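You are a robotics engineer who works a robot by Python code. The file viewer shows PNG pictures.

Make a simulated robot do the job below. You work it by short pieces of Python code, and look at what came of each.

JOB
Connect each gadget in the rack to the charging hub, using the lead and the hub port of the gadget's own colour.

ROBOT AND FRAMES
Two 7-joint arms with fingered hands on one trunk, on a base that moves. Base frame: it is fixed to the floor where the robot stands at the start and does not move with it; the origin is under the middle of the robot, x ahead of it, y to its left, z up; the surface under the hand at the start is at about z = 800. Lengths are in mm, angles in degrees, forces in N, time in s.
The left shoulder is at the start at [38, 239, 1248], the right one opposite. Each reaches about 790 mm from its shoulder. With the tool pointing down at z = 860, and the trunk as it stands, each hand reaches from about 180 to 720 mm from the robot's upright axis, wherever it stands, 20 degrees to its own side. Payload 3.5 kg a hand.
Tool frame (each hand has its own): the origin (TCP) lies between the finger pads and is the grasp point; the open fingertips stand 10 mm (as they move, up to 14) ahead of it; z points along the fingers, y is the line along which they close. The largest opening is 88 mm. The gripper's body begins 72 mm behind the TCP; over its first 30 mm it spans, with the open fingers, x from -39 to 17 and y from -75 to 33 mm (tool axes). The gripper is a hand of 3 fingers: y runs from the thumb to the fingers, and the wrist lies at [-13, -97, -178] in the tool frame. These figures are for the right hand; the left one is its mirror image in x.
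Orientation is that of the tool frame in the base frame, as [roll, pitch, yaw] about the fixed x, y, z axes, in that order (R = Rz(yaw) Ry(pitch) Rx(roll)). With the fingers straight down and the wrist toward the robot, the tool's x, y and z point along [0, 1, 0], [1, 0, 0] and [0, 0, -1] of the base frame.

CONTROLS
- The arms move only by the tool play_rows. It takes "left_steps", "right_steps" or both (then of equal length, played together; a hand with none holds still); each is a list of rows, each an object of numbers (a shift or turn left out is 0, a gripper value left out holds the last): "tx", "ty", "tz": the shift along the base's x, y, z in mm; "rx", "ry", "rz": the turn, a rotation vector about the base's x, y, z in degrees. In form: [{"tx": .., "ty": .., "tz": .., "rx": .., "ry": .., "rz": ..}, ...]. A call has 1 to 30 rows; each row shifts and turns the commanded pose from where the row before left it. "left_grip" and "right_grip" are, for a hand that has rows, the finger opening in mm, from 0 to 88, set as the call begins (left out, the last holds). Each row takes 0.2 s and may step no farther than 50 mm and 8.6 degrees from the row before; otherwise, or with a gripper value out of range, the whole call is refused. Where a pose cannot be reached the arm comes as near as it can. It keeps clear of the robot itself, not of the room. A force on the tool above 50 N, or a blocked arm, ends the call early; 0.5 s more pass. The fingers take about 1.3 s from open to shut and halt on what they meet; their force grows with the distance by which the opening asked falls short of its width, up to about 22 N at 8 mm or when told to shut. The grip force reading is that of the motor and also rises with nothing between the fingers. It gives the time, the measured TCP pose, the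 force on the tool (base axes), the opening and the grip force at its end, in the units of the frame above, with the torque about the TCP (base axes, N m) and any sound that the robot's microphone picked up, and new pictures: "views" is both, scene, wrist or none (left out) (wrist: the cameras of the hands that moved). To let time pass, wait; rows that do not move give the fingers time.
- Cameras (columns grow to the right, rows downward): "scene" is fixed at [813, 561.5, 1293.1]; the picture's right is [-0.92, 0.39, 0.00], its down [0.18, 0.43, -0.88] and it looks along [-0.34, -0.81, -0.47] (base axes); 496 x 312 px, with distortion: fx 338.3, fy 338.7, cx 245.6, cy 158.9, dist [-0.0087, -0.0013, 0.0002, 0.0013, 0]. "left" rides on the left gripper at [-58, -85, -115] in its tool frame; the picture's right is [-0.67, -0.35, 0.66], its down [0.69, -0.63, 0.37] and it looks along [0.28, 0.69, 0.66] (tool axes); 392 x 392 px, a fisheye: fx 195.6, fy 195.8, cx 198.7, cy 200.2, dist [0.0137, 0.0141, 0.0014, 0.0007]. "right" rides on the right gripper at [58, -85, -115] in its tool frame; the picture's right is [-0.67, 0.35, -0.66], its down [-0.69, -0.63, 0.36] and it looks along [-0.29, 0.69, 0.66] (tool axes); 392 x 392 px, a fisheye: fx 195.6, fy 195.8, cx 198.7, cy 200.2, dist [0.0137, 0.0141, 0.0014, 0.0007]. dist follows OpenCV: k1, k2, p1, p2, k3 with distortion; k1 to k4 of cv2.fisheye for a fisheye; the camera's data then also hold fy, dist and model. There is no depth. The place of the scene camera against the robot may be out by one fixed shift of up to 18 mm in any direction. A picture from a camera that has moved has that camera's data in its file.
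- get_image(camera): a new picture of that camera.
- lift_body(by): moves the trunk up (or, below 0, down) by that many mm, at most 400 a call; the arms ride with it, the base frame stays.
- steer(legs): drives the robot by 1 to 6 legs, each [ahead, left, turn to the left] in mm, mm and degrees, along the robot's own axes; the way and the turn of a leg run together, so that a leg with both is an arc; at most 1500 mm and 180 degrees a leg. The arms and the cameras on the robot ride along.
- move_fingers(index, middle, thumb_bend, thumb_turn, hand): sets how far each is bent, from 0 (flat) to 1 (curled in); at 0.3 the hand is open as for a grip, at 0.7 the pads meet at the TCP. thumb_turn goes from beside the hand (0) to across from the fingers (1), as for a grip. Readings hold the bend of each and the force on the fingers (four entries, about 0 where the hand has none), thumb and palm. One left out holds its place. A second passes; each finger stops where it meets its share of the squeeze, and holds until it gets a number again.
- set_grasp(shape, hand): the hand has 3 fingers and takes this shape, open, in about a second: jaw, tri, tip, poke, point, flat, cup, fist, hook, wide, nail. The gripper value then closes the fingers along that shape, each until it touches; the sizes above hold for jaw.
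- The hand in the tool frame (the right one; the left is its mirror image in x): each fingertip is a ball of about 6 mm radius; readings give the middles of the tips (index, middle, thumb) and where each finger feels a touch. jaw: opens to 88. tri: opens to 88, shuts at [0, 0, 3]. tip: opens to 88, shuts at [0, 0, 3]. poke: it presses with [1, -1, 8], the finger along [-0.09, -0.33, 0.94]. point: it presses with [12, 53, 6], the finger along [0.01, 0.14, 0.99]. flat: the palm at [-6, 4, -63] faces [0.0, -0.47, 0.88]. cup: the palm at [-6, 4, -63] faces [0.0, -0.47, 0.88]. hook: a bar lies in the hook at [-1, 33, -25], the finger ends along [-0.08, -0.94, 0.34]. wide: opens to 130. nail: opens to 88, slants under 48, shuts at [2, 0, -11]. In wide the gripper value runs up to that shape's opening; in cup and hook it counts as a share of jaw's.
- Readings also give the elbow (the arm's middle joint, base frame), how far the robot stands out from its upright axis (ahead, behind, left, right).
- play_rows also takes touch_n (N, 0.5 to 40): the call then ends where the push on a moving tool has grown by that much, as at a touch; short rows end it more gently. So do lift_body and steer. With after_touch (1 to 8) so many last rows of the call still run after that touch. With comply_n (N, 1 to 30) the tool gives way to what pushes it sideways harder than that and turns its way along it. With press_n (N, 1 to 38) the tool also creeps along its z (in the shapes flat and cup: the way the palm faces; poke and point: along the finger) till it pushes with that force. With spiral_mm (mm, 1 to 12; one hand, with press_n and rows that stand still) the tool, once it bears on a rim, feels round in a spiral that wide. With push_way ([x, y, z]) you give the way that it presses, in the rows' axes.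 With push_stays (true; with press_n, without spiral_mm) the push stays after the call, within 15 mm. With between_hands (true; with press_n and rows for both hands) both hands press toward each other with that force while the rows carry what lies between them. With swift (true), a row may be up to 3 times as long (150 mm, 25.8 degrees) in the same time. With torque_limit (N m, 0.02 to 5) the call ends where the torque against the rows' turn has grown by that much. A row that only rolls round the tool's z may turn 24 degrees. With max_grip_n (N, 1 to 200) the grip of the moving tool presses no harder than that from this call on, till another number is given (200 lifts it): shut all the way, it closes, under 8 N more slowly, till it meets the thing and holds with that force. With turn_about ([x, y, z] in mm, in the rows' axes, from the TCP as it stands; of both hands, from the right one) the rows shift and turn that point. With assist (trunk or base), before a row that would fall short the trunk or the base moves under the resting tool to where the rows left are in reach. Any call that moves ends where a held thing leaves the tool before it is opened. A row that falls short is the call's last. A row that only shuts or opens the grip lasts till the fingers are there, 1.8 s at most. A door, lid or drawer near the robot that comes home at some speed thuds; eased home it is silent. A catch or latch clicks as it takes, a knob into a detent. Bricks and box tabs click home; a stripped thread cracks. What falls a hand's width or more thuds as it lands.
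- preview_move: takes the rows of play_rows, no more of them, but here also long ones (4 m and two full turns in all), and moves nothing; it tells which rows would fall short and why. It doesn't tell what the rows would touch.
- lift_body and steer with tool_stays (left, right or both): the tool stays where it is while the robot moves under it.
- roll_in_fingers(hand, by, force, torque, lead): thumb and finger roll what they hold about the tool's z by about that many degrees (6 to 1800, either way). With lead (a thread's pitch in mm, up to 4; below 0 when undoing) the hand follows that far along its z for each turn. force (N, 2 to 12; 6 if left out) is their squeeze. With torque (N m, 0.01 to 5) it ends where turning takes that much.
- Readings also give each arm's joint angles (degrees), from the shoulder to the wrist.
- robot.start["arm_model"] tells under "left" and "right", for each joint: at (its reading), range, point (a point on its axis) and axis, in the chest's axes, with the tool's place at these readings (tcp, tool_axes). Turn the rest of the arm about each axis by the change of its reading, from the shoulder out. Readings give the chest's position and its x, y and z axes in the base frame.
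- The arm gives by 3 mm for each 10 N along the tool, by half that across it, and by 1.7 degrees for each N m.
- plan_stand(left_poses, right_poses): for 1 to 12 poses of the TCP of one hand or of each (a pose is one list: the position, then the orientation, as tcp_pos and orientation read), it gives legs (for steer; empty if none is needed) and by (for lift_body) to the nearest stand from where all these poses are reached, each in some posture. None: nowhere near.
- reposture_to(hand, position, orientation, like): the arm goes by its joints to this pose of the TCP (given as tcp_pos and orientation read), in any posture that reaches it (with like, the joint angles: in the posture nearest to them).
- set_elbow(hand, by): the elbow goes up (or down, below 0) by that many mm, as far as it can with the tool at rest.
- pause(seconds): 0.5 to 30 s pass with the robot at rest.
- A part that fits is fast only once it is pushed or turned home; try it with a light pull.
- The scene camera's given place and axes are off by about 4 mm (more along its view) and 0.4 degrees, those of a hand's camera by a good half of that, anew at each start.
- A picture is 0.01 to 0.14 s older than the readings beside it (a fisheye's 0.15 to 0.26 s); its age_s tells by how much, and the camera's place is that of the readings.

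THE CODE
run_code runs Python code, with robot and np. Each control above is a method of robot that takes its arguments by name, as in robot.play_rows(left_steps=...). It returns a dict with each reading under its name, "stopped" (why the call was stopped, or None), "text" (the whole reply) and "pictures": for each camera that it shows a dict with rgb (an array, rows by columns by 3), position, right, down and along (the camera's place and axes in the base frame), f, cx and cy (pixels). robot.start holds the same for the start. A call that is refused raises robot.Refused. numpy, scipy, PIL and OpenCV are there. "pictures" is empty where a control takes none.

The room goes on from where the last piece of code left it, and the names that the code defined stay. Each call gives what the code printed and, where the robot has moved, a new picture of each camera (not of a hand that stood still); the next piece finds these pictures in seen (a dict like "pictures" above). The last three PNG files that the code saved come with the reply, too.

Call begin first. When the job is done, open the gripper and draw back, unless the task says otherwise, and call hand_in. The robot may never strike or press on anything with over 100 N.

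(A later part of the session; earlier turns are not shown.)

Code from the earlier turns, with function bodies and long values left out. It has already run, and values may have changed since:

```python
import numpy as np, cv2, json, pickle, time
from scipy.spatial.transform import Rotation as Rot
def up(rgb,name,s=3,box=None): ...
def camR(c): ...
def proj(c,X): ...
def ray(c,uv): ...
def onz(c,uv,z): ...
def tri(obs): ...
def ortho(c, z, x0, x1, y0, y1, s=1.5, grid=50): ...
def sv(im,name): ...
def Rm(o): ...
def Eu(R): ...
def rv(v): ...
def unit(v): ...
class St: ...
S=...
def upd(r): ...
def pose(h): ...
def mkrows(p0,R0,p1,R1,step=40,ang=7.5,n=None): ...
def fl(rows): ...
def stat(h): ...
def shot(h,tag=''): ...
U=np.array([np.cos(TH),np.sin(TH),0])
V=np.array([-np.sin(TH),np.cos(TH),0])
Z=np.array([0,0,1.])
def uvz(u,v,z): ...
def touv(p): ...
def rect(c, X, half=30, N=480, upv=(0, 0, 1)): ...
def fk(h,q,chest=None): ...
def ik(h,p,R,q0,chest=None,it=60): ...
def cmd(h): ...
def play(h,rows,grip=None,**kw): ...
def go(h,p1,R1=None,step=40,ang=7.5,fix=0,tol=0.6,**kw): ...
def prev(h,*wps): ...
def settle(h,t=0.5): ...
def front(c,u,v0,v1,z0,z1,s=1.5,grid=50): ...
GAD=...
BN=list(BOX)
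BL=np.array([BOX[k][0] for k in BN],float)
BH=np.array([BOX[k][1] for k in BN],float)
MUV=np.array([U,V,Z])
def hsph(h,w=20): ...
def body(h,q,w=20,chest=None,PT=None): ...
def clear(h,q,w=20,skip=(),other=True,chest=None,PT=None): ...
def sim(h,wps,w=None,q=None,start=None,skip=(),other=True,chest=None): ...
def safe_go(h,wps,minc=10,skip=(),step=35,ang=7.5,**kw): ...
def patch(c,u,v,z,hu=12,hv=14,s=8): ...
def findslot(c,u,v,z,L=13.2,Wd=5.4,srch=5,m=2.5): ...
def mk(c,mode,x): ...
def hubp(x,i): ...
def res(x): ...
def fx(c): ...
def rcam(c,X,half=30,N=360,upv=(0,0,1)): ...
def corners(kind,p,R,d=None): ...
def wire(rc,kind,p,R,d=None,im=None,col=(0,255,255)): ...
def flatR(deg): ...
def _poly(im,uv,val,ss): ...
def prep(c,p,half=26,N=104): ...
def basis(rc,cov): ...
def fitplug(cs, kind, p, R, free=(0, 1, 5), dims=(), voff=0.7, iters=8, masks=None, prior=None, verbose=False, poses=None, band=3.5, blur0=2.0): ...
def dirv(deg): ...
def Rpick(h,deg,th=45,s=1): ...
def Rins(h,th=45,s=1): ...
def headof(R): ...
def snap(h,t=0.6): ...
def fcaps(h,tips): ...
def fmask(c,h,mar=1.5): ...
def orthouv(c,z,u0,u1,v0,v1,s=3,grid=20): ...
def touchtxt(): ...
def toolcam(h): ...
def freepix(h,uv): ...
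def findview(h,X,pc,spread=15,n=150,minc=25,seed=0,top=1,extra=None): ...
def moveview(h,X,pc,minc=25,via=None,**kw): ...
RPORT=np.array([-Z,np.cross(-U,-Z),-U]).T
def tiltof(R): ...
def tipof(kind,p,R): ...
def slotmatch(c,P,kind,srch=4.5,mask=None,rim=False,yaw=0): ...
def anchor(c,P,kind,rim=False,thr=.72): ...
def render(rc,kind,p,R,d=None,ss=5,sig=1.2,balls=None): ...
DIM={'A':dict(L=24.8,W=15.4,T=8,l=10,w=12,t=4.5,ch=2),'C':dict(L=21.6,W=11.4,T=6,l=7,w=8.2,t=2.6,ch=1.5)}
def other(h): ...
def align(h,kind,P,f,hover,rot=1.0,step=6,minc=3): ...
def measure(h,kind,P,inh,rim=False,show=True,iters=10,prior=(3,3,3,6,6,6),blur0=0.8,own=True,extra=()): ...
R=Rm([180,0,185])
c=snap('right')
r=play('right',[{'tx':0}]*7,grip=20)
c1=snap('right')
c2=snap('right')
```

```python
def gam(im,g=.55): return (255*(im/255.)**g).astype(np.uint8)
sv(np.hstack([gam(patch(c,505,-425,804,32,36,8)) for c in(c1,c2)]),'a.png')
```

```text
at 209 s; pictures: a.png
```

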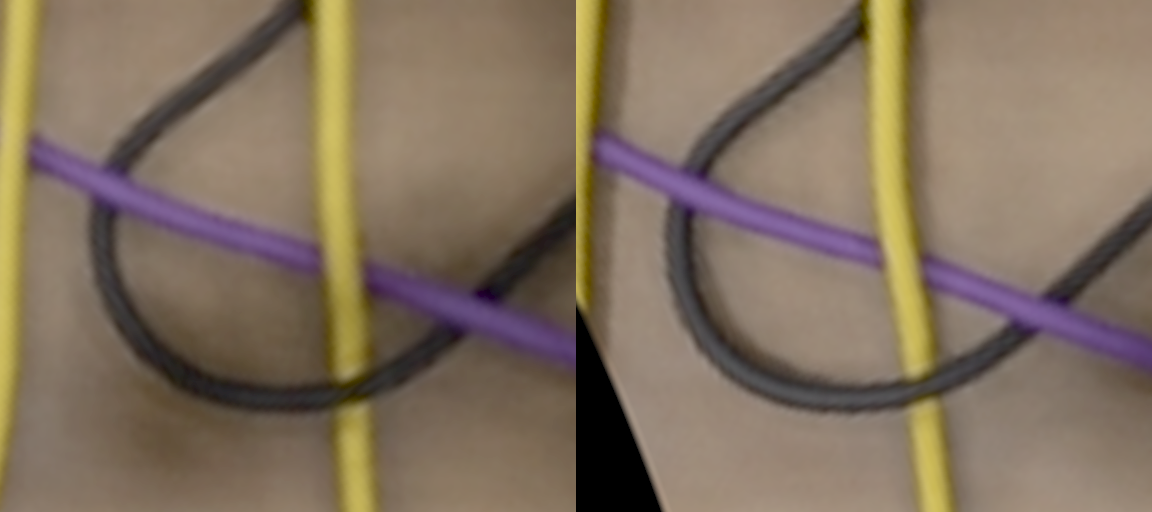

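```python
lib15=r'''
PIN=np.array([0,-0.6,3.2]); TZ=801.0
def touchtxt(): return [l for l in S.r['text'].split('\n') if 'touch:' in l]
def heard(r): return [l for l in r['text'].split('\n') if 'heard' in l]
def orthouv(c,z,u0,u1,v0,v1,s=3,grid=20):
    im=patch(c,(u0+u1)/2,(v0+v1)/2,z,(u1-u0)/2,(v1-v0)/2,s)
    for u in np.arange(np.ceil(u0/grid)*grid,u1,grid):
        r=int((u1-u)*s); cv2.putText(im,'%d'%u,(2,r+4),0,.36,(255,255,255),1,cv2.LINE_AA)
        for v in np.arange(np.ceil(v0/grid)*grid,v1,grid): cv2.circle(im,(int((v1-v)*s),r),1,(0,255,255),-1)
    for v in np.arange(np.ceil(v0/grid)*grid,v1,grid): cv2.putText(im,'%d'%v,(int((v1-v)*s)-14,12),0,.36,(255,255,255),1,cv2.LINE_AA)
    return im
def gam(im,g=.6): return (255*(im/255.)**g).astype(np.uint8)
def locate(cs,kind,u,v,hd,edge=False,free=(0,1,5),z=None):
    R=flatR(hd); zz=TZ+DIM[kind]['T']/2
    if edge: R=R@rv([90,0,0]); zz=TZ+DIM[kind]['W']/2; free=(0,2,4) if free==(0,1,5) else free
    if z: zz=z
    ms=[fmask(c,c['h']) if 'tips' in c else None for c in cs]
    f=fitplug(cs,kind,uvz(u,v,zz),R,free=free,masks=ms,iters=12,prior=[8,8,8,15,15,15])
    f['hd']=headof(f['R']); print('plug',touv(f['p']).round(1),'head',round(f['hd'],1),'sd',f['sd'].round(1),'sc',f['sc'],'off',np.abs(f['off']).max().round(1),'step',round(f['step'],2))
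    return f
def plan(h,wps,w=20,skip=('tipI','tipT','f1','th1'),q=None,st=None):
    for v in wps:
        q,e,wst=sim(h,[v],w=w,q=q,start=st,skip=skip); st=v; print(np.round(q).astype(int),e,wst,'el',touv(fk(h,q)[2][3]).round())
    print(prev(h,*wps).split('\n')[0])
def pick(h,kind,f,s=1,th=45,back=0.5,gap=6,side=0,width=None,press=3.5,lift=25):
    hd=f['hd']; R=Rpick(h,hd,th,s); W=width or DIM[kind]['W']
    play(h,[{'tx':0}]*3,grip=W+gap)
    tips=np.array(S.r[h+'_fingertips']); b=f['p']-dirv(hd)*back+dirv(hd+90)*side; b[2]=TZ+19
    tgt=b-R@PIN
    if not safe_go(h,[(tgt,R)],minc=0,skip=('tipI','tipT','f1','th1'),step=15): return None
    c=snap(h,.5); e=tgt-c['tp2']; e[2]=0
    if np.linalg.norm(e)>0.8:
        play(h,[dict(tx=e[0],ty=e[1])])
    r=play(h,[dict(tz=-4)]+[dict(tz=-1.5)]*10,touch_n=press)
    p,Rt=pose(h); zb=(p+Rt@PIN)[2]; print('corr',touv(e).round(1),'touch ball z',round(zb,1),touchtxt())
    if zb>TZ+10.5 or not r['stopped']: print('odd touch'); return None
    r=settle(h,.5)
    if r[h+'_ft_force'][2]<2: play(h,[dict(tz=-1.0),{'tx':0}])
    r=play(h,[{'tx':0}]*3,grip=0,max_grip_n=12); print('closed',r[h+'_width'],np.round(r[h+'_ft_force'],1),touchtxt())
    r=play(h,[dict(tz=lift/5)]*5)
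    r=play(h,[{'tx':0}]*5,grip=0,max_grip_n=200); c=snap(h,.5); r=S.r
    print('held',r[h+'_width'],r[h+'_finger forces'],r[h+'_fingertips'],touchtxt())
    mid=(np.array(r[h+'_fingertips'][0])+r[h+'_fingertips'][2])/2
    pin=(R.T@(f['p']-np.r_[b[:2],TZ+7.3])+PIN); pin[1]=mid[1]
    return (pin,R.T@f['R']),c
def inhand(c,kind,inh,N=360):
    P,T=c['tp2'],c['tR2']; rc=rcam(c,P+T@inh[0],28,N); return wire(rc,kind,P+T@inh[0],T@inh[1])
'''
open('lib15.py','w').write(lib15); exec(lib15)
prevs=[S.shots[-4],S.shots[-3]]
f=locate(prevs,'C',550,-181,-104); sv(f['im'],'a.png')
R=Rpick('right',f['hd'],40,-1)
wps=[(uvz(550,-300,930),Rm([180,0,90])),(uvz(550,-190,880),R),(uvz(550,-182,810),R),(uvz(500,-200,860),R),(uvz(400,-210,810),R)]
plan('right',wps)
```

```text
plug [ 548.8 -182.8  804. ] head -106.9 sd [0.5 0.4 0.3] sc [24.6 25.7] off 0.0 step 0.06
[ 32  65 -44 114  56 -81  89] 0.0 (56.0, 'fore0.75', 'bar') el [ 244. -491. 1139.]
[  47   24  -61   87   63 -147  117] 0.0 (69.3, 'f2', 'hub') el [ 341. -307. 1055.]
[  49   20  -72   73   53 -128  113] 0.0 (18.3, 'f2', 'table') el [ 345. -283. 1052.]
[  38   26  -60   96   63 -156  125] 0.0 (34.9, 'f2', 'table') el [ 305. -326. 1026.]
[  20   26  -61  106   51 -160  129] 0.5 (18.3, 'f2', 'table') el [ 216. -341.  979.]
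every row is in reach
at 209 s; pictures: scene, a.png
```

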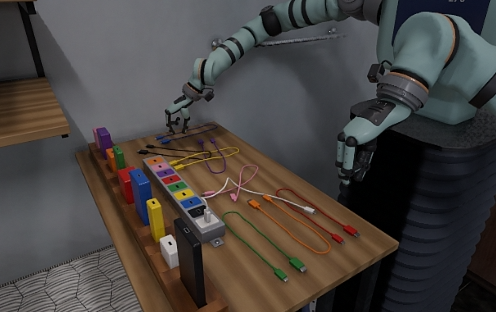

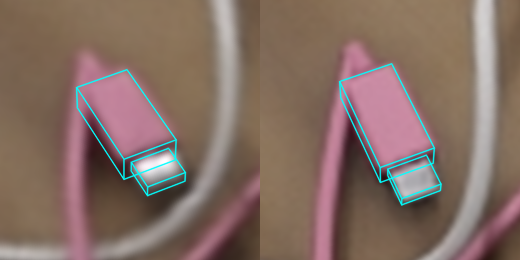

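```python
def pinchcord(h,u,v,hd,th=50,s=1,via=None,op=13,lift=25):
    R=Rpick(h,hd,th,s); play(h,[{'tx':0}]*3,grip=op)
    tgt=uvz(u,v,825)-R@PIN
    if not safe_go(h,(via or [])+[(tgt+Z*40,R),(tgt,R)],minc=3,skip=('tipI','tipT','f1','th1'),step=25): return None
    c=snap(h,.5); e=tgt-c['tp2']; play(h,[dict(tx=e[0],ty=e[1])])
    r=play(h,[dict(tz=-2)]*12,touch_n=3); p,Rt=pose(h); print('touch ball z',(p+Rt@PIN)[2].round(1),touchtxt())
    r=play(h,[{'tx':0}]*4,grip=0,max_grip_n=14)
    r=play(h,[dict(tz=lift/5)]*5); stat(h)
    return R
R=pinchcord('right',483,-253,52,via=[(uvz(520,-330,920),Rm([180,0,90]))])
p,R=cmd('right'); go('right',p+Z*30,step=10)
c=snap('right'); sv(rect(c,c['tp2'],90,480),'a.png')
```

```text
touch ball z 807.9 ['right_touch: [[-4.6, 12.2, 9.8], -, [-3.6, -15.5, 10.4]]']
right p [ 517.8 -170.8  835.3] o [-179.8  -50.    61.4] F [-0.1  0.6  0.4] w 0.0 g 6.7 q [-10  42 -24 112   0 -34 120] el [ 140 -414 1012] stop None
at 224 s; pictures: scene, right, a.png
```

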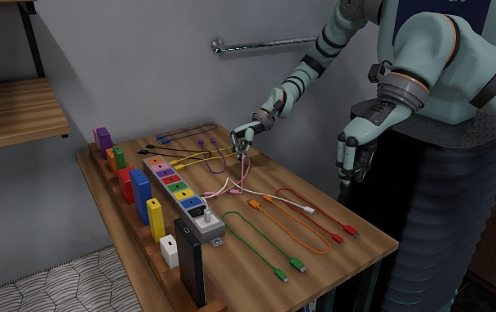

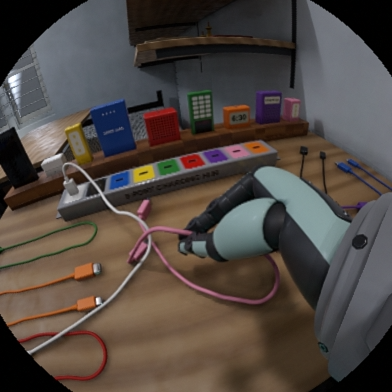

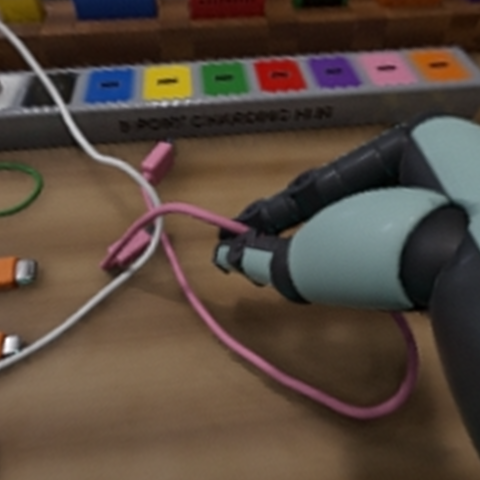

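```python
p,R=cmd('right'); go('right',p+Z*65,step=10)
c=snap('right'); a=rect(c,c['tp2']-Z*40,100,420)
print(safe_go('right',[(uvz(485,-285,930),Rpick('right',15,50))],step=10,ang=4))
c=snap('right'); sv(np.hstack([a,rect(c,c['tp2']-Z*40,100,420)]),'a.png'); stat('right')
```

```text
True
right p [ 526.6 -199.3  927.6] o [180.  -50.2  25. ] F [1.  0.8 0.3] w 0.0 g 5.8 q [-10  20 -16 130  -5 -85 140] el [ 115 -319  961] stop None
at 230 s; pictures: scene, right, a.png
```

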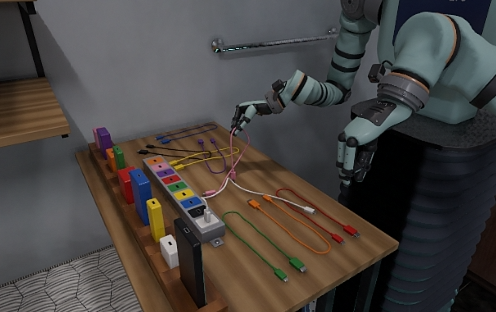

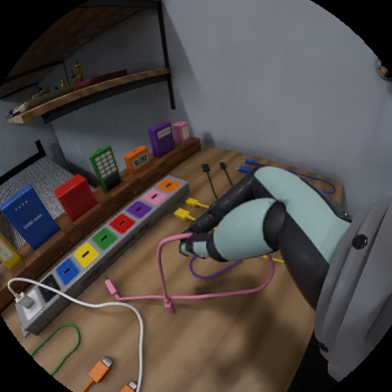

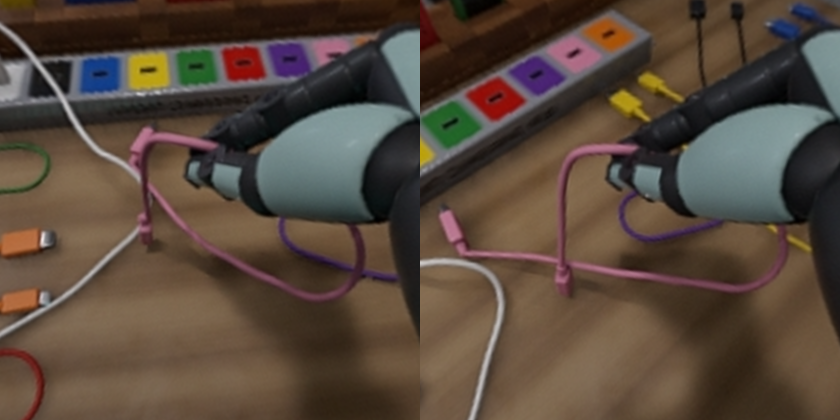

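```python
cs_=shot('scene')
X,e=tri([(c,(168,305)),(cs_,(232,176))]); print(touv(X),e)
sv(orthouv(c,803,340,650,-420,-100,2,20),'a.png')
```

```text
[ 507.33 -252.3   830.6 ] [4.383542615611457, 1.9484475323492145]
at 230 s; pictures: a.png
```

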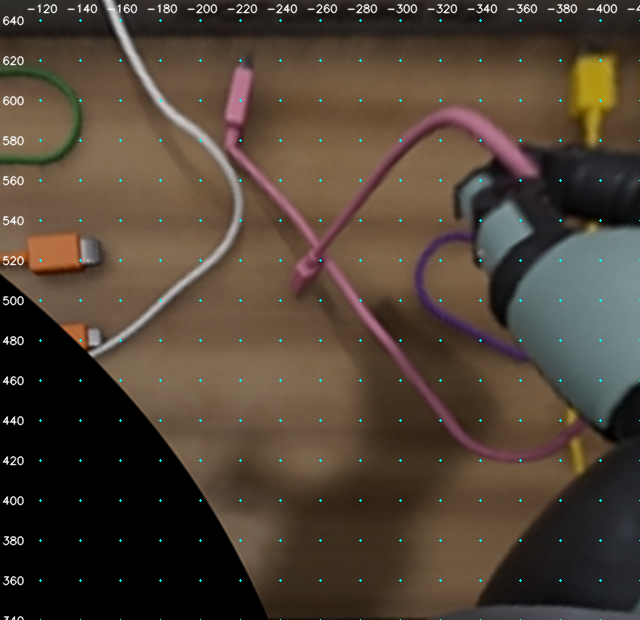

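```python
wps=[(uvz(455,-250,927),Rpick('right',25,45)),(uvz(440,-250,895),Rpick('right',25,45)),(uvz(400,-255,850),Rpick('right',30,45)),(uvz(372,-258,816),Rpick('right',30,45))]
plan('right',wps)
print(safe_go('right',wps,minc=3,skip=('tipI','tipT','f1','th1'),step=8,ang=4)); stat('right')
c=snap('right'); sv(orthouv(c,803,340,650,-420,-100,2,20),'a.png')
```

```text
[-13  23 -20 135   0 -87 133] 0.0 (130.1, 'f2', 'table') el [  45. -346.  969.]
[-17  25 -23 131  -6 -80 137] 0.0 (98.8, 'f2', 'table') el [  25. -352.  977.]
[-24  32 -27 127 -16 -65 142] 0.0 (53.8, 'f2', 'table') el [ -12. -381. 1004.]
[-28  32 -28 122 -26 -58 147] 0.0 (19.8, 'f2', 'table') el [ -33. -377. 1013.]
every row is in reach
True
right p [ 408.9 -192.2  816.2] o [179.7 -45.   39.7] F [ 0.1  0.2 -0.1] w 0.0 g 6.3 q [-28  32 -29 123 -27 -59 149] el [  34 -380 1014] stop None
at 237 s; pictures: scene, right, a.png
```

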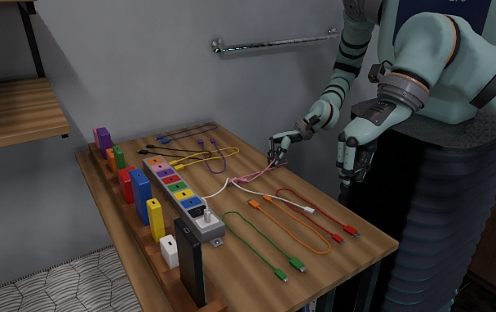

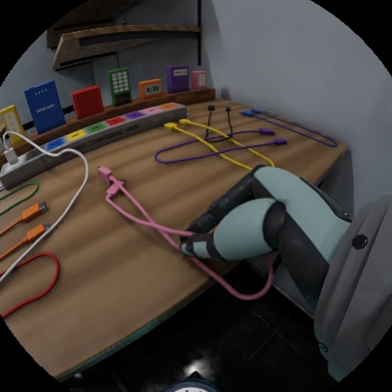

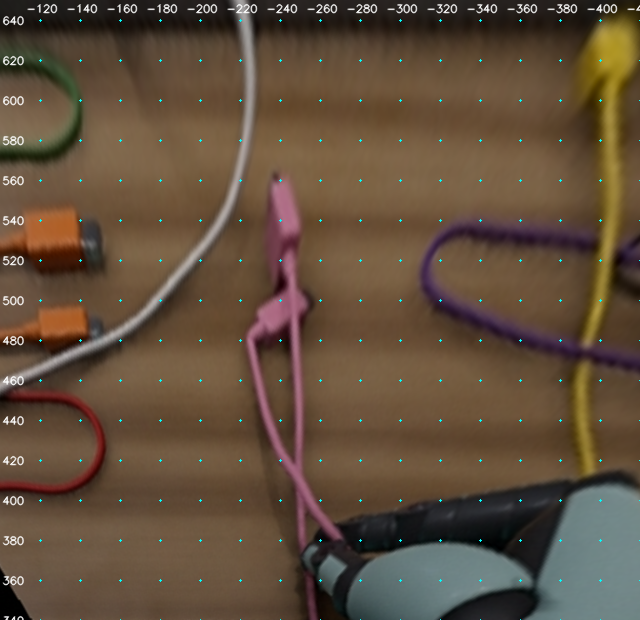

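```python
wps=[(uvz(400,-235,880),Rpick('right',30,45)),(uvz(450,-240,940),Rpick('right',25,45)),(uvz(585,-310,935),Rpick('right',10,45))]
print(safe_go('right',wps,minc=3,skip=('tipI','tipT','f1','th1'),step=12,ang=4)); c=snap('right',1); a=c['rgb']
wps=[(uvz(575,-310,900),Rpick('right',10,45)),(uvz(545,-305,850),Rpick('right',10,45)),(uvz(515,-290,818),Rpick('right',10,45))]
print(safe_go('right',wps,minc=3,skip=('tipI','tipT','f1','th1'),step=8,ang=4)); stat('right')
c=snap('right'); sv(a,'b.png'); sv(orthouv(c,803,330,650,-420,-100,2,20),'a.png')
```

```text
True
True
right p [ 555.1 -198.2  818.3] o [179.6 -45.2  20.2] F [ 0.6 -0.1  0.4] w 0.0 g 6.6 q [ -5  16 -19 105 -16 -77 149] el [ 144 -295  949] stop None
at 249 s; pictures: scene, right, b.png, a.png
```

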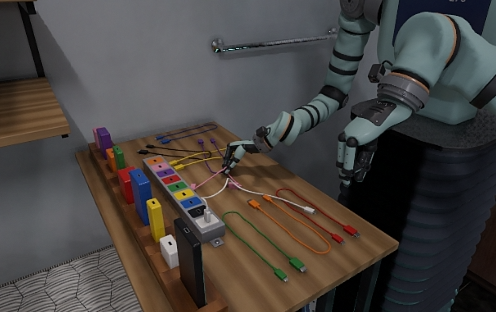

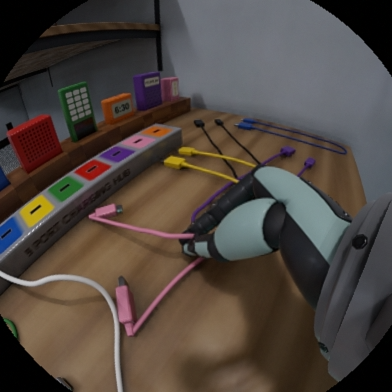

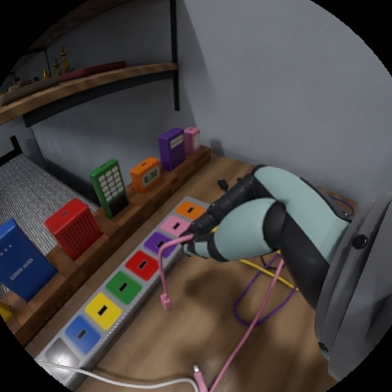

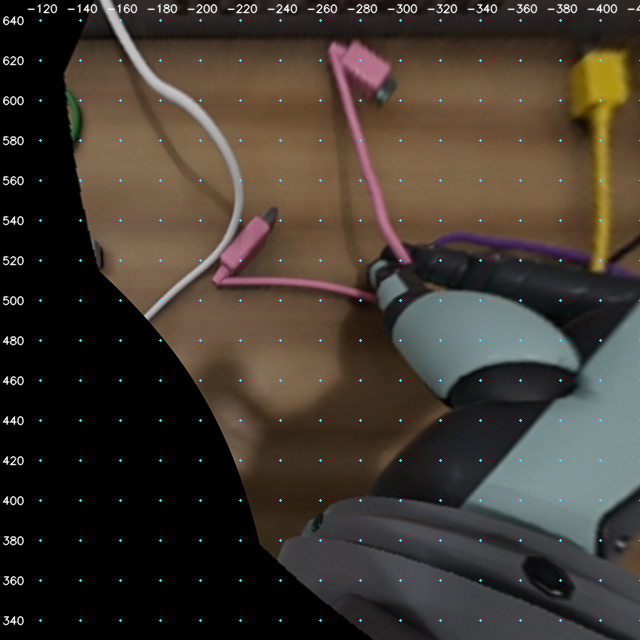

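```python
print(safe_go('right',[(uvz(462,-280,818),Rpick('right',15,45))],minc=3,skip=('tipI','tipT','f1','th1'),step=5,ang=4))
play('right',[{'tx':0}]*4,grip=24)
p,R=cmd('right'); go('right',p+Z*60,step=12)
print(safe_go('right',[(uvz(540,-400,930),Rm([180,0,110]))],minc=15)); c=snap('right')
sv(orthouv(c,803,330,650,-500,-100,2.2,20),'a.png')
```

```text
True
True
at 258 s; pictures: scene, right, a.png
```

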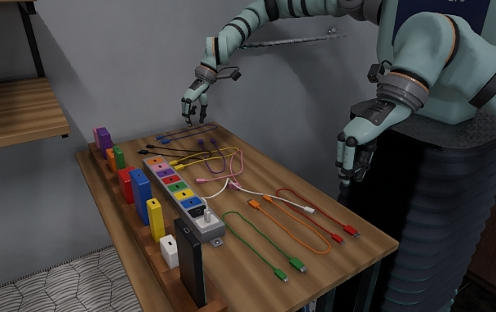

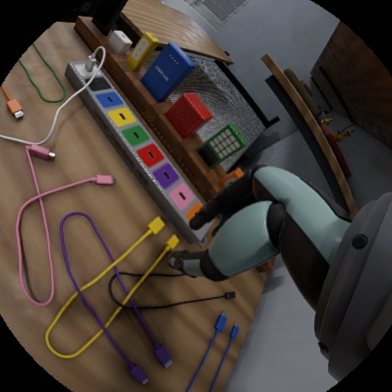

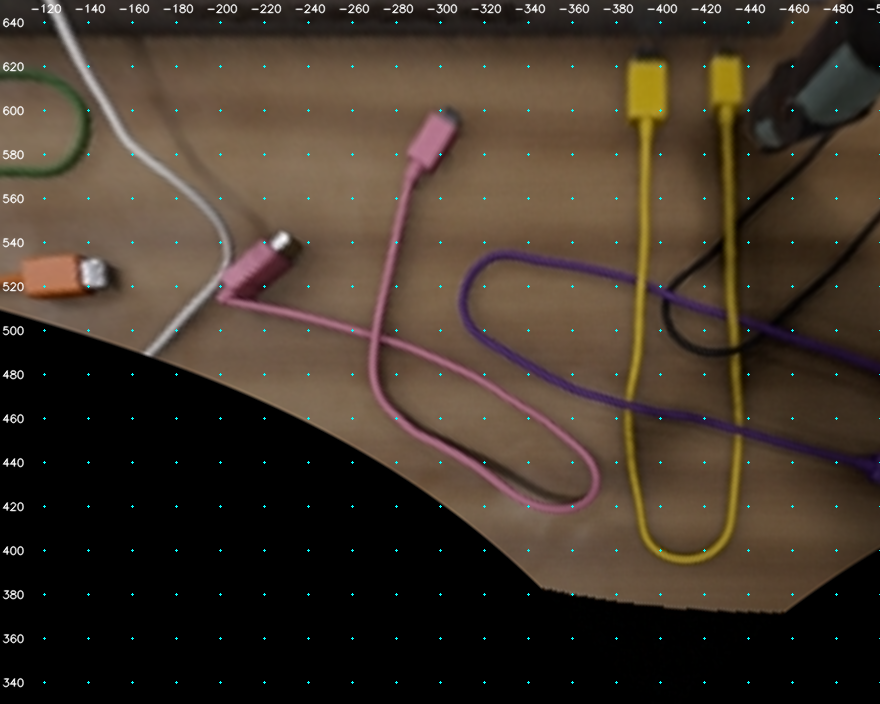

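```python
def triport(P,kind,cs,rim=False,thr=.75,maxd=330,its=3):
    for it in range(its):
        A=np.zeros((3,3));b=np.zeros(3);used=[]
        for c in cs:
            D=np.linalg.norm(P-c['position']); a=(P-c['position'])/D
            if D>maxd or a[2]>-0.25: continue
            f=slotmatch(c,P,kind,rim=rim)
            if f is None or f[1]<thr: continue
            M=(np.eye(3)-np.outer(a,a))/(0.6**2+(D/400)**2); used.append((c,f,M,a))
        if len(used)<2: return P,len(used),None
        w=np.ones(len(used))
        for k in range(4):
            A=sum(x[2]*wi for x,wi in zip(used,w))+np.eye(3)/25; d=np.linalg.solve(A,sum(x[2]@x[1][0]*wi for x,wi in zip(used,w)))
            r=np.array([np.linalg.norm((np.eye(3)-np.outer(x[3],x[3]))@(x[1][0]-d)) for x in used]); w=1/(1+(r/1.5)**2)
        P=P+d
    return P,len(used),(np.sqrt(np.diag(MUV@np.linalg.inv(A)@MUV.T)).round(1),np.median(r).round(1))
allc=[fx(c) for c in S.shots if c['h']!='scene']
GP={}
for k,(v,hw,top,hd) in GAD.items():
    P,n,info=triport(uvz(765,v,top-1),'C',allc,rim=(k=='black')); GP[k]=P; print(k,touv(P),n,info)
R=Rpick('right',112)
print(safe_go('right',[(uvz(480,-200,950),Rm([180,0,110])),(uvz(445,-45,880),R)],minc=20)); c1=snap('right')
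f=locate([c1],'C',425,-43,112); 
ims=[gam(patch(c,*touv(GP[k]),10,14,6)) for k,c in zip(GAD,[allc[i] for i in(20,17,17,17,16,15,15,15,15)])]
sv(np.hstack(ims),'b.png'); sv(f['im'],'a.png')
```

```text
black [765.  45. 959.] 1 None
white [762.8  -40.13 870.93] 7 (array([0.9, 0.5, 0.8]), np.float64(0.7))
yellow [ 763.5  -108.63  917.31] 10 (array([0.7, 0.3, 0.6]), np.float64(0.6))
blue [ 764.08 -185.72  937.12] 12 (array([0.7, 0.3, 0.5]), np.float64(0.7))
red [ 764.09 -276.59  897.03] 11 (array([0.6, 0.3, 0.5]), np.float64(0.4))
green [ 764.65 -359.6   923.37] 6 (array([1.1, 0.7, 0.9]), np.float64(0.4))
orange [ 764.39 -438.8   882.24] 4 (array([1. , 0.7, 0.9]), np.float64(0.4))
purple [ 765. -521.  911.] 1 None
pink [ 765. -593.  893.] 0 None
True
plug [426.9 -42.9 804. ] head 111.9 sd [0.7 0.7 0.4] sc [20.2] off 0.3 step 0.22
at 263 s; pictures: scene, right, b.png, a.png
```

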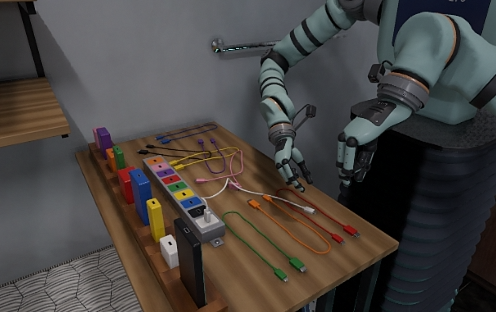

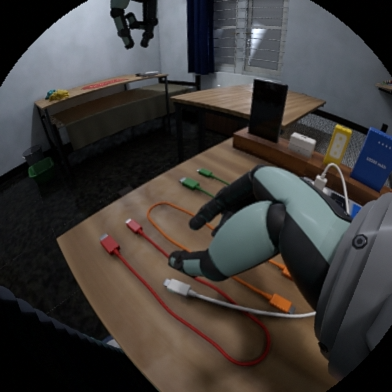

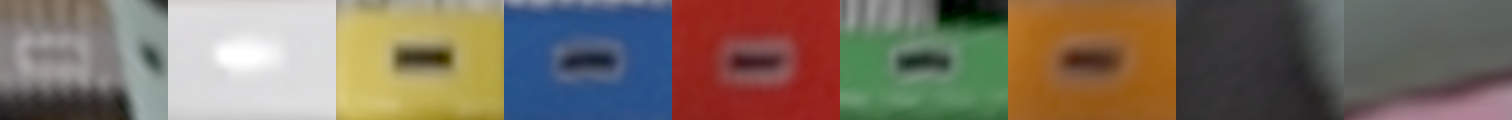

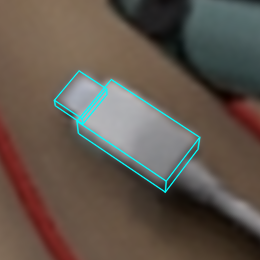

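```python
go('right',uvz(437,-55,835),R); c2=snap('right')
f=locate([c1,c2],'C',*touv(f['p'])[:2],f['hd'])
out=pick('right','C',f,th=52,gap=6)
if out:
    inh,c=out; sv(np.hstack([inhand(c,'C',inh),rect(c,c['tp2']+c['tR2']@inh[0],28,360)]),'a.png')
```

```text
plug [427.1 -43.  804. ] head 111.8 sd [0.5 0.5 0.4] sc [19.8 14. ] off 0.8 step 0.07
corr [0.5 0.4 0. ] touch ball z 807.1 ['right_touch: [-, -, [-4.1, -16.6, 10.4]]']
closed 7.4 [-1.3  1.   4.9] ['right_touch: [[0.1, 7.1, 5.4], -, [0.8, -8.0, 3.1]]']
held 4.8 [10.5, 0.0, 0.1, 0.0, 10.5, 0.0] [[0.7, 10.0, 4.4], [-7.1, -2.2, -49.4], [1.5, -10.4, 3.2]] ['right_touch: [[0.8, 5.5, 4.5], -, [2.2, -7.5, 3.2]]']
at 274 s; pictures: scene, right, a.png
```

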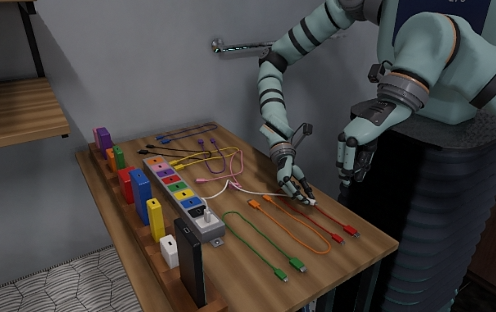

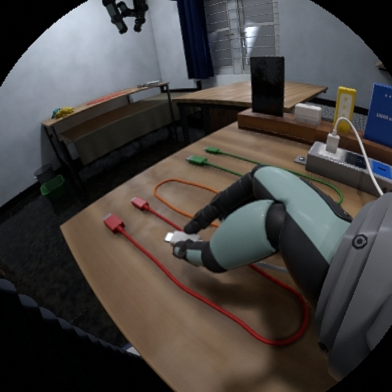

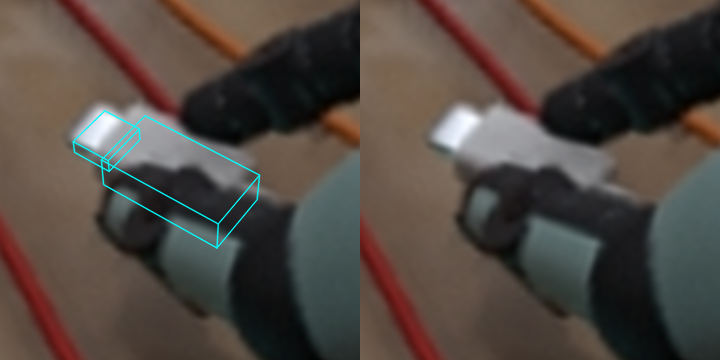

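```python
lib16=r'''
def insR(h,inh,s):
    # tool orientation that makes the plug upright over a port
    R0=Rins(h,45,s); best=None
    for Rt in (RPORT,RPORT@rv([180,0,0])):
        R=Rt@inh[1].T; a=Rot.from_matrix(R@R0.T).magnitude()
        if best is None or a<best[0]: best=(a,R)
    return best[1]
def over(h,kind,inh,P,hover,R):
    return P+Z*hover-R@tipof(kind,*inh)
def insert(h,kind,P,f,fmax=13,dmax=None):
    e=f['e']; d=-(U*e[0]+V*e[1]); hgt=e[2]; dmax=dmax or DIM[kind]['l']+7
    play(h,[dict(tx=d[0],ty=d[1],tz=-(hgt-1.5))]); hgt=1.5
    F0=touv(settle(h,.5)[h+'_ft_force']); F=np.zeros(3); snap_=False; log=[]
    while hgt>-dmax:
        d=(U*F[0]+V*F[1])*0.12*(1 if hgt<0 else 0)
        r=play(h,[dict(tx=d[0],ty=d[1],tz=-1.0),{'tx':0},{'tx':0}]); hgt-=1; F=touv(r[h+'_ft_force'])-F0
        hd=heard(r); log.append('%.0f:%.0f(%.0f,%.0f)%s'%(hgt,F[2],F[0],F[1],' '+hd[0] if hd else ''))
        if r['stopped']: log.append(r['stopped']); break
        if snap_: break
        if hd and 'snap' in hd[0]: snap_=True
        if F[2]>fmax and not snap_: break
        if hgt>-3.1 and F[2]>5.5: log.append('on the rim?'); break
    print(' '.join(log)); S.F0=F0
    return snap_
def unload(h,pull=1.5,nmax=10):
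    log=[]
    for i in range(nmax):
        F=touv(S.r[h+'_ft_force'])-S.F0; d=(U*F[0]+V*F[1])*0.12
        r=play(h,[dict(tx=d[0],ty=d[1],tz=1.0),{'tx':0},{'tx':0}]); F=touv(r[h+'_ft_force'])-S.F0; log.append('%.1f%s'%(F[2],' '+heard(r)[0] if heard(r) else ''))
        if F[2]<-pull: break
    print('unload',' '.join(log))
    play(h,[dict(tz=-1.5),{'tx':0}])
def release(h,kind,back=30,upw=25):
    play(h,[{'tx':0}]*4,grip=DIM[kind]['W']+10); p,R=cmd(h); go(h,p-U*back+Z*upw,step=8)
def look2(P,hs=('left','right'),half=27,N=330,dz=12):
    cs=[snap(h,.5 if i==0 else 0) for i,h in enumerate(hs)]
    return np.hstack([gam(rect(c,P+Z*dz,half,N),.75) for c in cs])
'''
open('lib16.py','w').write(lib16); exec(lib16)
p,R=cmd('right'); Ri=insR('right',inh,1); P=GP['white']
wps=[(p+Z*60+U*20,R),(uvz(600,-10,1010),Ri),(uvz(740,0,1130),Ri),(uvz(755,-35,1000),Ri),(over('right','C',inh,P,28,Ri),Ri)]
plan('right',wps,w=10)
```

```text
[ 31  52 -61 109  78 -20  43] 0.5 (53.9, 'f2', 'table') el [ 255. -447. 1076.]
[ 71  45 -73 104  61 -45  -4] 0.5 (101.0, 'f3', 'o:f3') el [ 390. -369. 1196.]
[ 89  33 -70  62 107 -49 -45] 0.0 (96.3, 'f3', 'o:f3') el [ 424. -286. 1265.]
[ 75  28 -67  53 106 -40 -65] 0.0 (55.2, 'f2', 'blackG') el [ 416. -285. 1187.]
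[ 68  20 -62  39 110 -37 -83] 0.1 (9.5, 'f2', 'blackG') el [ 405. -253. 1141.]
every row is in reach
at 274 s; pictures: scene
```

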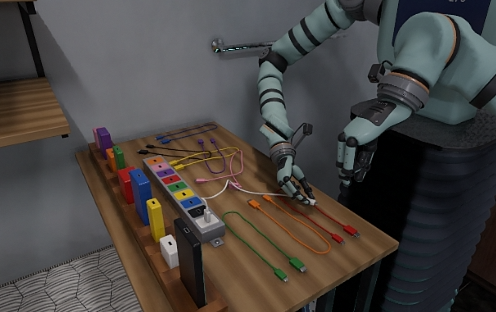

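```python
print(safe_go('right',wps[:3],minc=20,step=20,ang=5)); a=shot('scene')['rgb']
print(safe_go('right',wps[3:],minc=5,step=15,ang=5)); stat('right')
moveview('left',P+Z*15,uvz(690,95,925),spread=12)
f=measure('right','C',P,inh,iters=14,blur0=1.2,prior=(4,4,4,10,10,10)); sv(a,'b.png')
```

```text
True
True
right p [752.6  89.7 919.1] o [-179.6   38.1 -170.1] F [-0.5  0.   0.1] w 6.5 g 9.7 q [ 67  20 -60  41 105 -38 -80] el [ 436 -184 1136] stop None
no view
tip-port [-3.9  -1.92 27.94] tilt [-3.5 -4.5  1.4] anch [(1.4, 0.99), (0.9, 0.98)] sd [0.5 0.4 0.6 4.1 2.  1.5] sc [10.1 11.9] inh [ 1.8 -1.5  2.4]
at 288 s; pictures: scene, right, m.png, b.png
```

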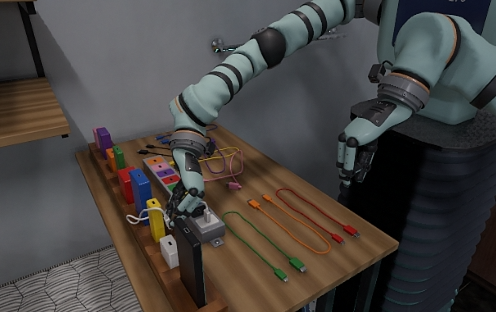

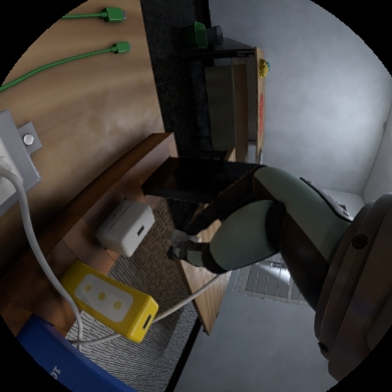

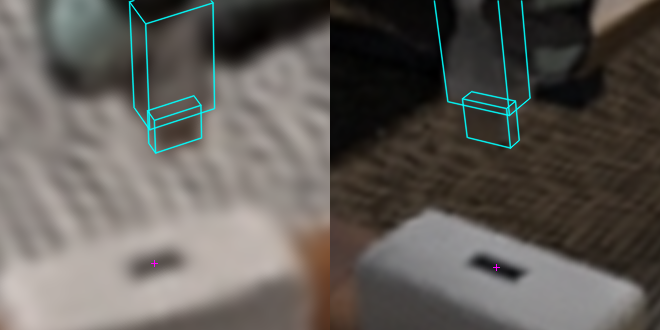

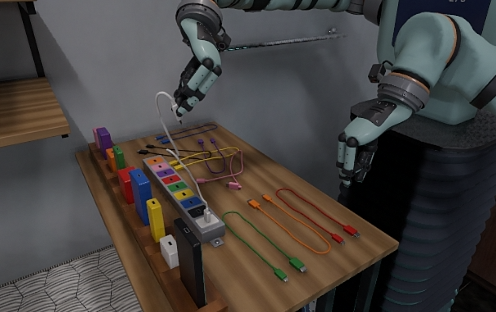

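```python
lib17=r'''
def los(c,X,spheres,skipbox=()):
    t=np.linspace(.05,.93,30)[:,None]; Q=c+(X-c)*t; q=Q@MUV.T
    for j,n in enumerate(BN):
        if n in skipbox: continue
        if np.any(np.all((q>BL[j]-2)&(q<BH[j]+2),1)): return False
    C,r=spheres
    return bool((np.linalg.norm(Q[:,None]-C[None],axis=2)-r[None]).min()>2)
def findobs(h,P,own,want,minc=22,seed=0,n=60,tmax=25,skipbox=(),dmin=105,dmax=240,maxang=130):
    # h observes port P; want = preferred unit direction from the port to the camera
    rng=np.random.default_rng(seed); tc=toolcam(h); q0=np.array(S.r[h+'_joint angles']); p0,R0=pose(h); out=[]; o=other(h); w=S.r[h+'_width']
    n2,C2,r2=body(o,S.r[o+'_joint angles'],S.r[o+'_width'],PT=pose(o)); keep=[i for i,x in enumerate(n2) if x not in('tipI','tipT')]
    sh=(C2[keep],r2[keep]); C3=np.vstack([C2,C2-Z*35]); r3=np.r_[r2,r2]
    n_,A=hsph(h,w); X=P+Z*12; t0=time.time(); ch=np.array(S.r['chest position'])
    sho=fk(h,q0)[2][1]
    while len(out)<n and time.time()-t0<tmax:
        dv=unit(want+rng.normal(size=3)*.3); D=rng.uniform(dmin,dmax)
        if not 0.2<dv[2]<0.62: continue
        c=X+dv*D
        if not(los(c,P+Z*2,(sh[0]-Z*22,sh[1]),skipbox) and los(c,P+Z*28,sh,skipbox)): continue
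        for k in range(12):
            uv=rng.uniform(30,362,2)
            if not freepix(h,uv): continue
            d=ray(tc,uv); R=rv(-dv*rng.uniform(-180,180))@Rot.align_vectors([-dv],[d])[0].as_matrix(); p=c-R@tc['position']
            ang=np.degrees(Rot.from_matrix(R@R0.T).magnitude())
            if ang>maxang: continue
            Cw=A[:,:3]@R.T+p; C=Cw@MUV.T
            if np.linalg.norm(Cw[11]-sho)>580: continue
            Dd=np.linalg.norm(np.maximum(np.maximum(BL[None]-C[:,None],C[:,None]-BH[None]),0),axis=2)-A[:,3][:,None]
            if Dd.min()<minc: continue
            if (np.linalg.norm(Cw[:,None]-C3[None],axis=2)-A[:,3][:,None]-r3[None]).min()<minc: continue
            # keep out of the zone of the plugged cables
            if np.any((C[:,0]+A[:,3]>635)&(C[:,1]-A[:,3]<S.vmax)&(C[:,1]+A[:,3]>S.vmin)&(C[:,2]-A[:,3]<S.zcab)): continue
            q,e=ik(h,p,R,q0,it=25)
            if e>1 or q[3]<25: continue
            cl=clear(h,q,w,PT=(p,R))
            if cl[0]<minc: continue
            cost=np.abs(q-q0).sum()*.06+ang*.08+D*.3+np.degrees(np.arccos(min(1,dv@want)))*.6-min(cl[0],50)*.4+np.hypot(uv[0]-198,uv[1]-200)*.03
            out.append((cost,p,R,q,cl,D,dv))
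    out.sort(key=lambda x:x[0]); return out
S.vmax=-20;S.vmin=-170;S.zcab=950
def observe(h,P,want,minc=22,skipbox=(),**kw):
    p0,R0=pose(h); c0=clear(h,S.r[h+'_joint angles'],S.r[h+'_width'])[0]
    out=findobs(h,P,None,unit(want),minc=minc,skipbox=skipbox,**kw)
    for cost,p,R,q,cl,D,dv in out[:10]:
        back=p+unit(np.r_[dv[:2],0.6])*70
        for wps in ([(back,R),(p,R)],[(p0+[0,0,60],R0),(np.r_[p[:2],max(p[2],p0[2])+60],R),(p,R)],[(p,R)]):
            q,e,w=sim(h,wps)
            if e<2 and w[0]>=min(minc-5,c0-3) and prev(h,*wps).startswith('every'):
                ok=safe_go(h,wps,minc=-99); print('view',h,ok,'of',len(out),'D',round(D),'dir',touv(dv),'tcp',touv(p).round(),w); S.obs_back=wps[:-1]; return ok
    print('no view',len(out)); return False
'''
open('lib17.py','w').write(lib17); exec(lib17)
observe('left',P,uvz(-.5,.8,.35),skipbox=('whiteG',))
f=measure('right','C',P,f['inh'],iters=14,blur0=1.0,prior=(4,4,4,10,10,10))
```

```text
view left True of 61 D 219 dir [-0.43  0.76  0.49] tcp [634.  17. 889.] (45.4, 'f2', 'table')
tip-port [-6.43 -1.34 27.26] tilt [ 1.  10.1 -1.8] anch [(3.5, 0.99), (0.6, 0.98)] sd [0.3 0.5 0.6 2.4 2.3 2.1] sc [6.3 8.8] inh [ 0.8 -1.7  4.1]
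at 293 s; pictures: scene, left, m.png
```

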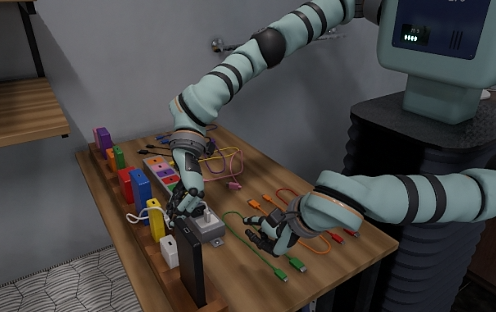

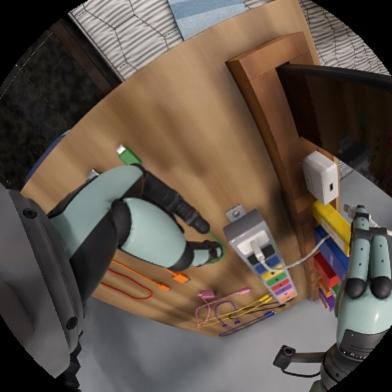

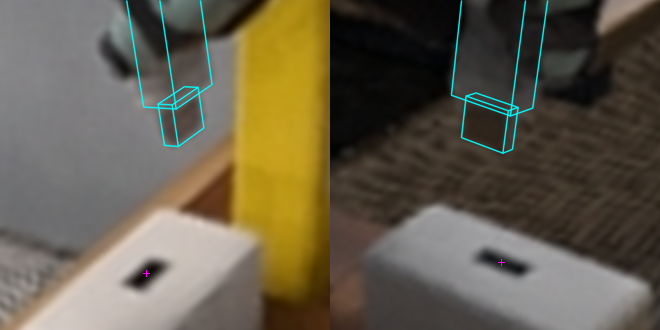

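```python
def showraw(f,kind,P,N=330):
    X=(tipof(kind,f['p'],f['R'])+P)/2+Z*10
    sv(np.hstack([gam(rect(c,X,27,N),.7) for c in f['cs']]+[gam(f['im2'],.7)]),'m.png')
align('right','C',P,f,7); stat('right')
f=measure('right','C',P,f['inh']); showraw(f,'C',P)
```

```text
right p [756.2  90.3 897.8] o [-177.6   48.1 -166.8] F [0.2 0.5 0. ] w 5.9 g 10.3 q [ 63  20 -60  43 102 -26 -93] el [ 431 -191 1117] stop None
tip-port [-1.51 -1.39  8.38] tilt [-2.   4.3 -1. ] anch [(3.6, 0.99), (1.4, 0.97)] sd [0.5 1.  1.3 3.9 2.9 2. ] sc [-1.  12.5] inh [ 0.5 -2.2  3.5]
at 295 s; pictures: scene, right, m.png
```

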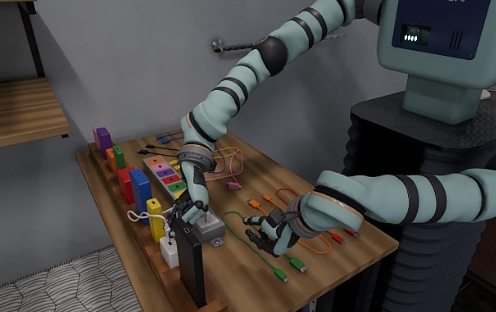

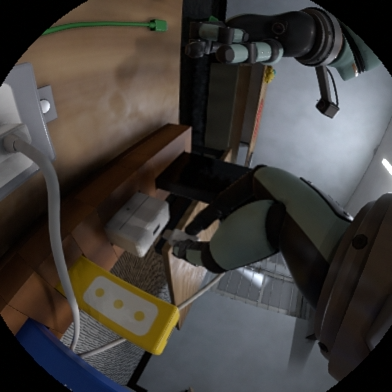

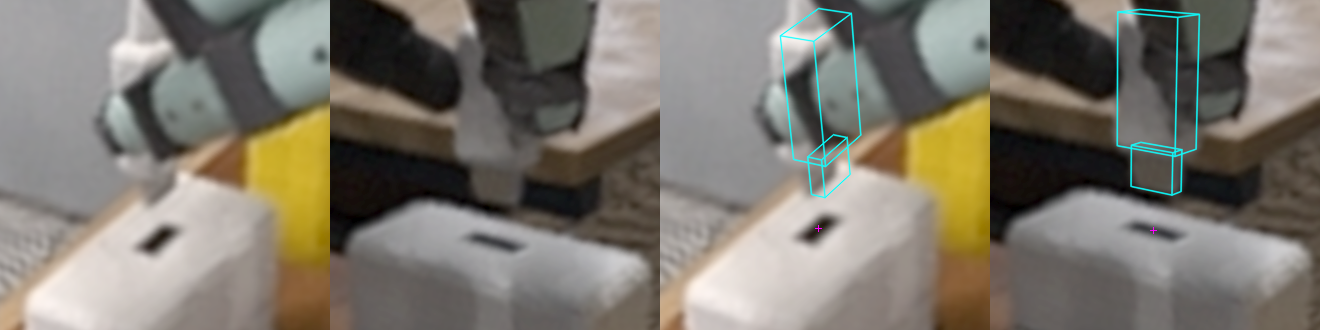

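```python
src=open('lib8.py').read().replace("(sel&(t>0)).sum()<100","(sel&(t>0)).sum()<25"); open('lib8.py','w').write(src); exec(src); exec(open('lib13.py').read())
lib18=r'''
def fcaps(h,tips):
    I,M,T=np.array(tips,float); sx=1 if h=='right' else -1
    T2=T+[0,-7,-17]; T3=np.array([0,T[1]*.6-19,-45]); I2=I+[1*sx,8,-15]; I3=np.array([3*sx,I[1]*.6+25,-30])
    return [(T,T2,6.3),(T+[0,-2,3],T+[0,-2,5],3),(I+[0,2,3],I+[0,2,5],3),(T2,T3,8.5),(T3,np.array([0,-30,-70.]),19),(I,I2,6.3),(I2,I3,7),(I3,np.array([4*sx,34,-70.]),10),(M,M+[0,5,15],8),(M+[0,5,15],np.array([-9*sx,34,-25]),8)]
def measure(h,kind,P,inh,rim=False,iters=10,prior=(3,3,3,6,6,6),blur0=0.8,own=True,raw=True,mar=.3):
    o=other(h); co=snap(o); ch=snap(h,0); info=[]; cs=[]
    for c in ((co,ch) if own else (co,)):
        a,i=anchor(c,P,kind,rim); cs.append(a); info.append(i)
    pm,Rt=ch['tp2'],ch['tR2']
    if own: pm=pm+cs[1]['position']-ch['position']
    ms=[]
    for c in cs:
        c['poses']=dict(c['poses']); c['poses'][h]=(pm,Rt); ms.append(fmask(c,h,mar))
    f=fitplug(cs,kind,pm+Rt@inh[0],Rt@inh[1],free=range(6),masks=ms,voff=[.25 if (i and i[0]!='low') else 1.2 for i in info],iters=iters,prior=prior,band=2.5,blur0=blur0)
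    f['hand']=(pm,Rt); f['inh']=(Rt.T@(f['p']-pm),Rt.T@f['R']); f['cs']=cs; f['e']=touv(tipof(kind,f['p'],f['R'])-P); f['tilt']=tiltof(f['R'])
    print('tip-port',f['e'].round(1),'tilt',f['tilt'].round(1),'anch',info,'sd',f['sd'].round(1),'sc',f['sc'],'inh',f['inh'][0].round(1))
    X=(tipof(kind,f['p'],f['R'])+P)/2+Z*12; ims=[];rw=[]
    for c,of in zip(cs,f['off']):
        rc=rcam(c,X,26+max(0,f['e'][2]-8)*.5,300); rc['rgb']=gam(rc['rgb'],.7); im=wire(rc,kind,f['p'],f['R']); uv=proj(rc,P); cv2.drawMarker(im,(int(uv[0]),int(uv[1])),(255,0,255),0,7); ims.append(im); rw.append(rc['rgb'])
    f['im2']=np.hstack((rw if raw else [])+ims); sv(f['im2'],'m.png')
    return f
'''
open('lib18.py','w').write(lib18); exec(lib18)
f=measure('right','C',P,f['inh'])
```

```text
tip-port [-0.3 -0.9  8.2] tilt [-7.1  4.  -2.8] anch [(3.6, 0.99), (1.5, 0.97)] sd [0.3 0.6 0.7 2.7 2.6 2.1] sc [21.7 12.1] inh [-0.2 -0.4  4.7]
at 296 s; pictures: scene, m.png
```

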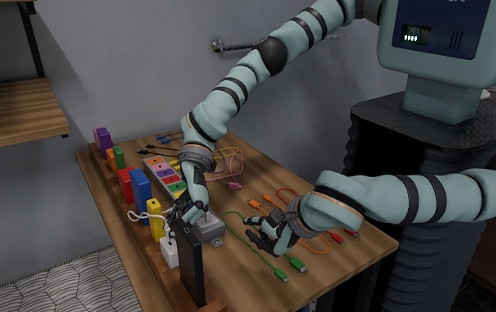

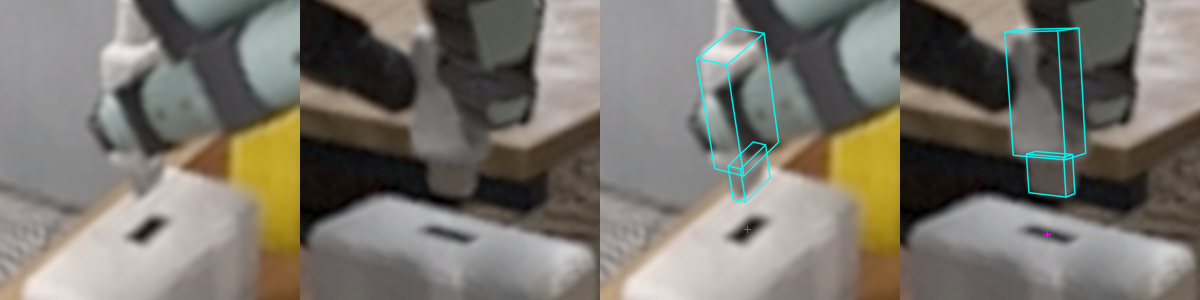

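```python
align('right','C',P,f,5,rot=.7); stat('right')
f=measure('right','C',P,f['inh'],prior=(2,2,2,4,4,4))
```

```text
right p [755.2  91.7 896.2] o [ 174.6   51.1 -170.7] F [ 0.5 -0.1  0.6] w 5.8 g 9.7 q [  58   18  -49   41  111  -28 -112] el [ 418 -192 1098] stop None
tip-port [0.5 1.7 5.5] tilt [-1.6  1.8 -0.9] anch [(3.5, 0.96), (1.3, 0.92)] sd [0.4 0.6 0.7 2.6 2.4 2.2] sc [33.5 26.2] inh [-0.7 -0.5  5.3]
at 297 s; pictures: scene, right, m.png
```

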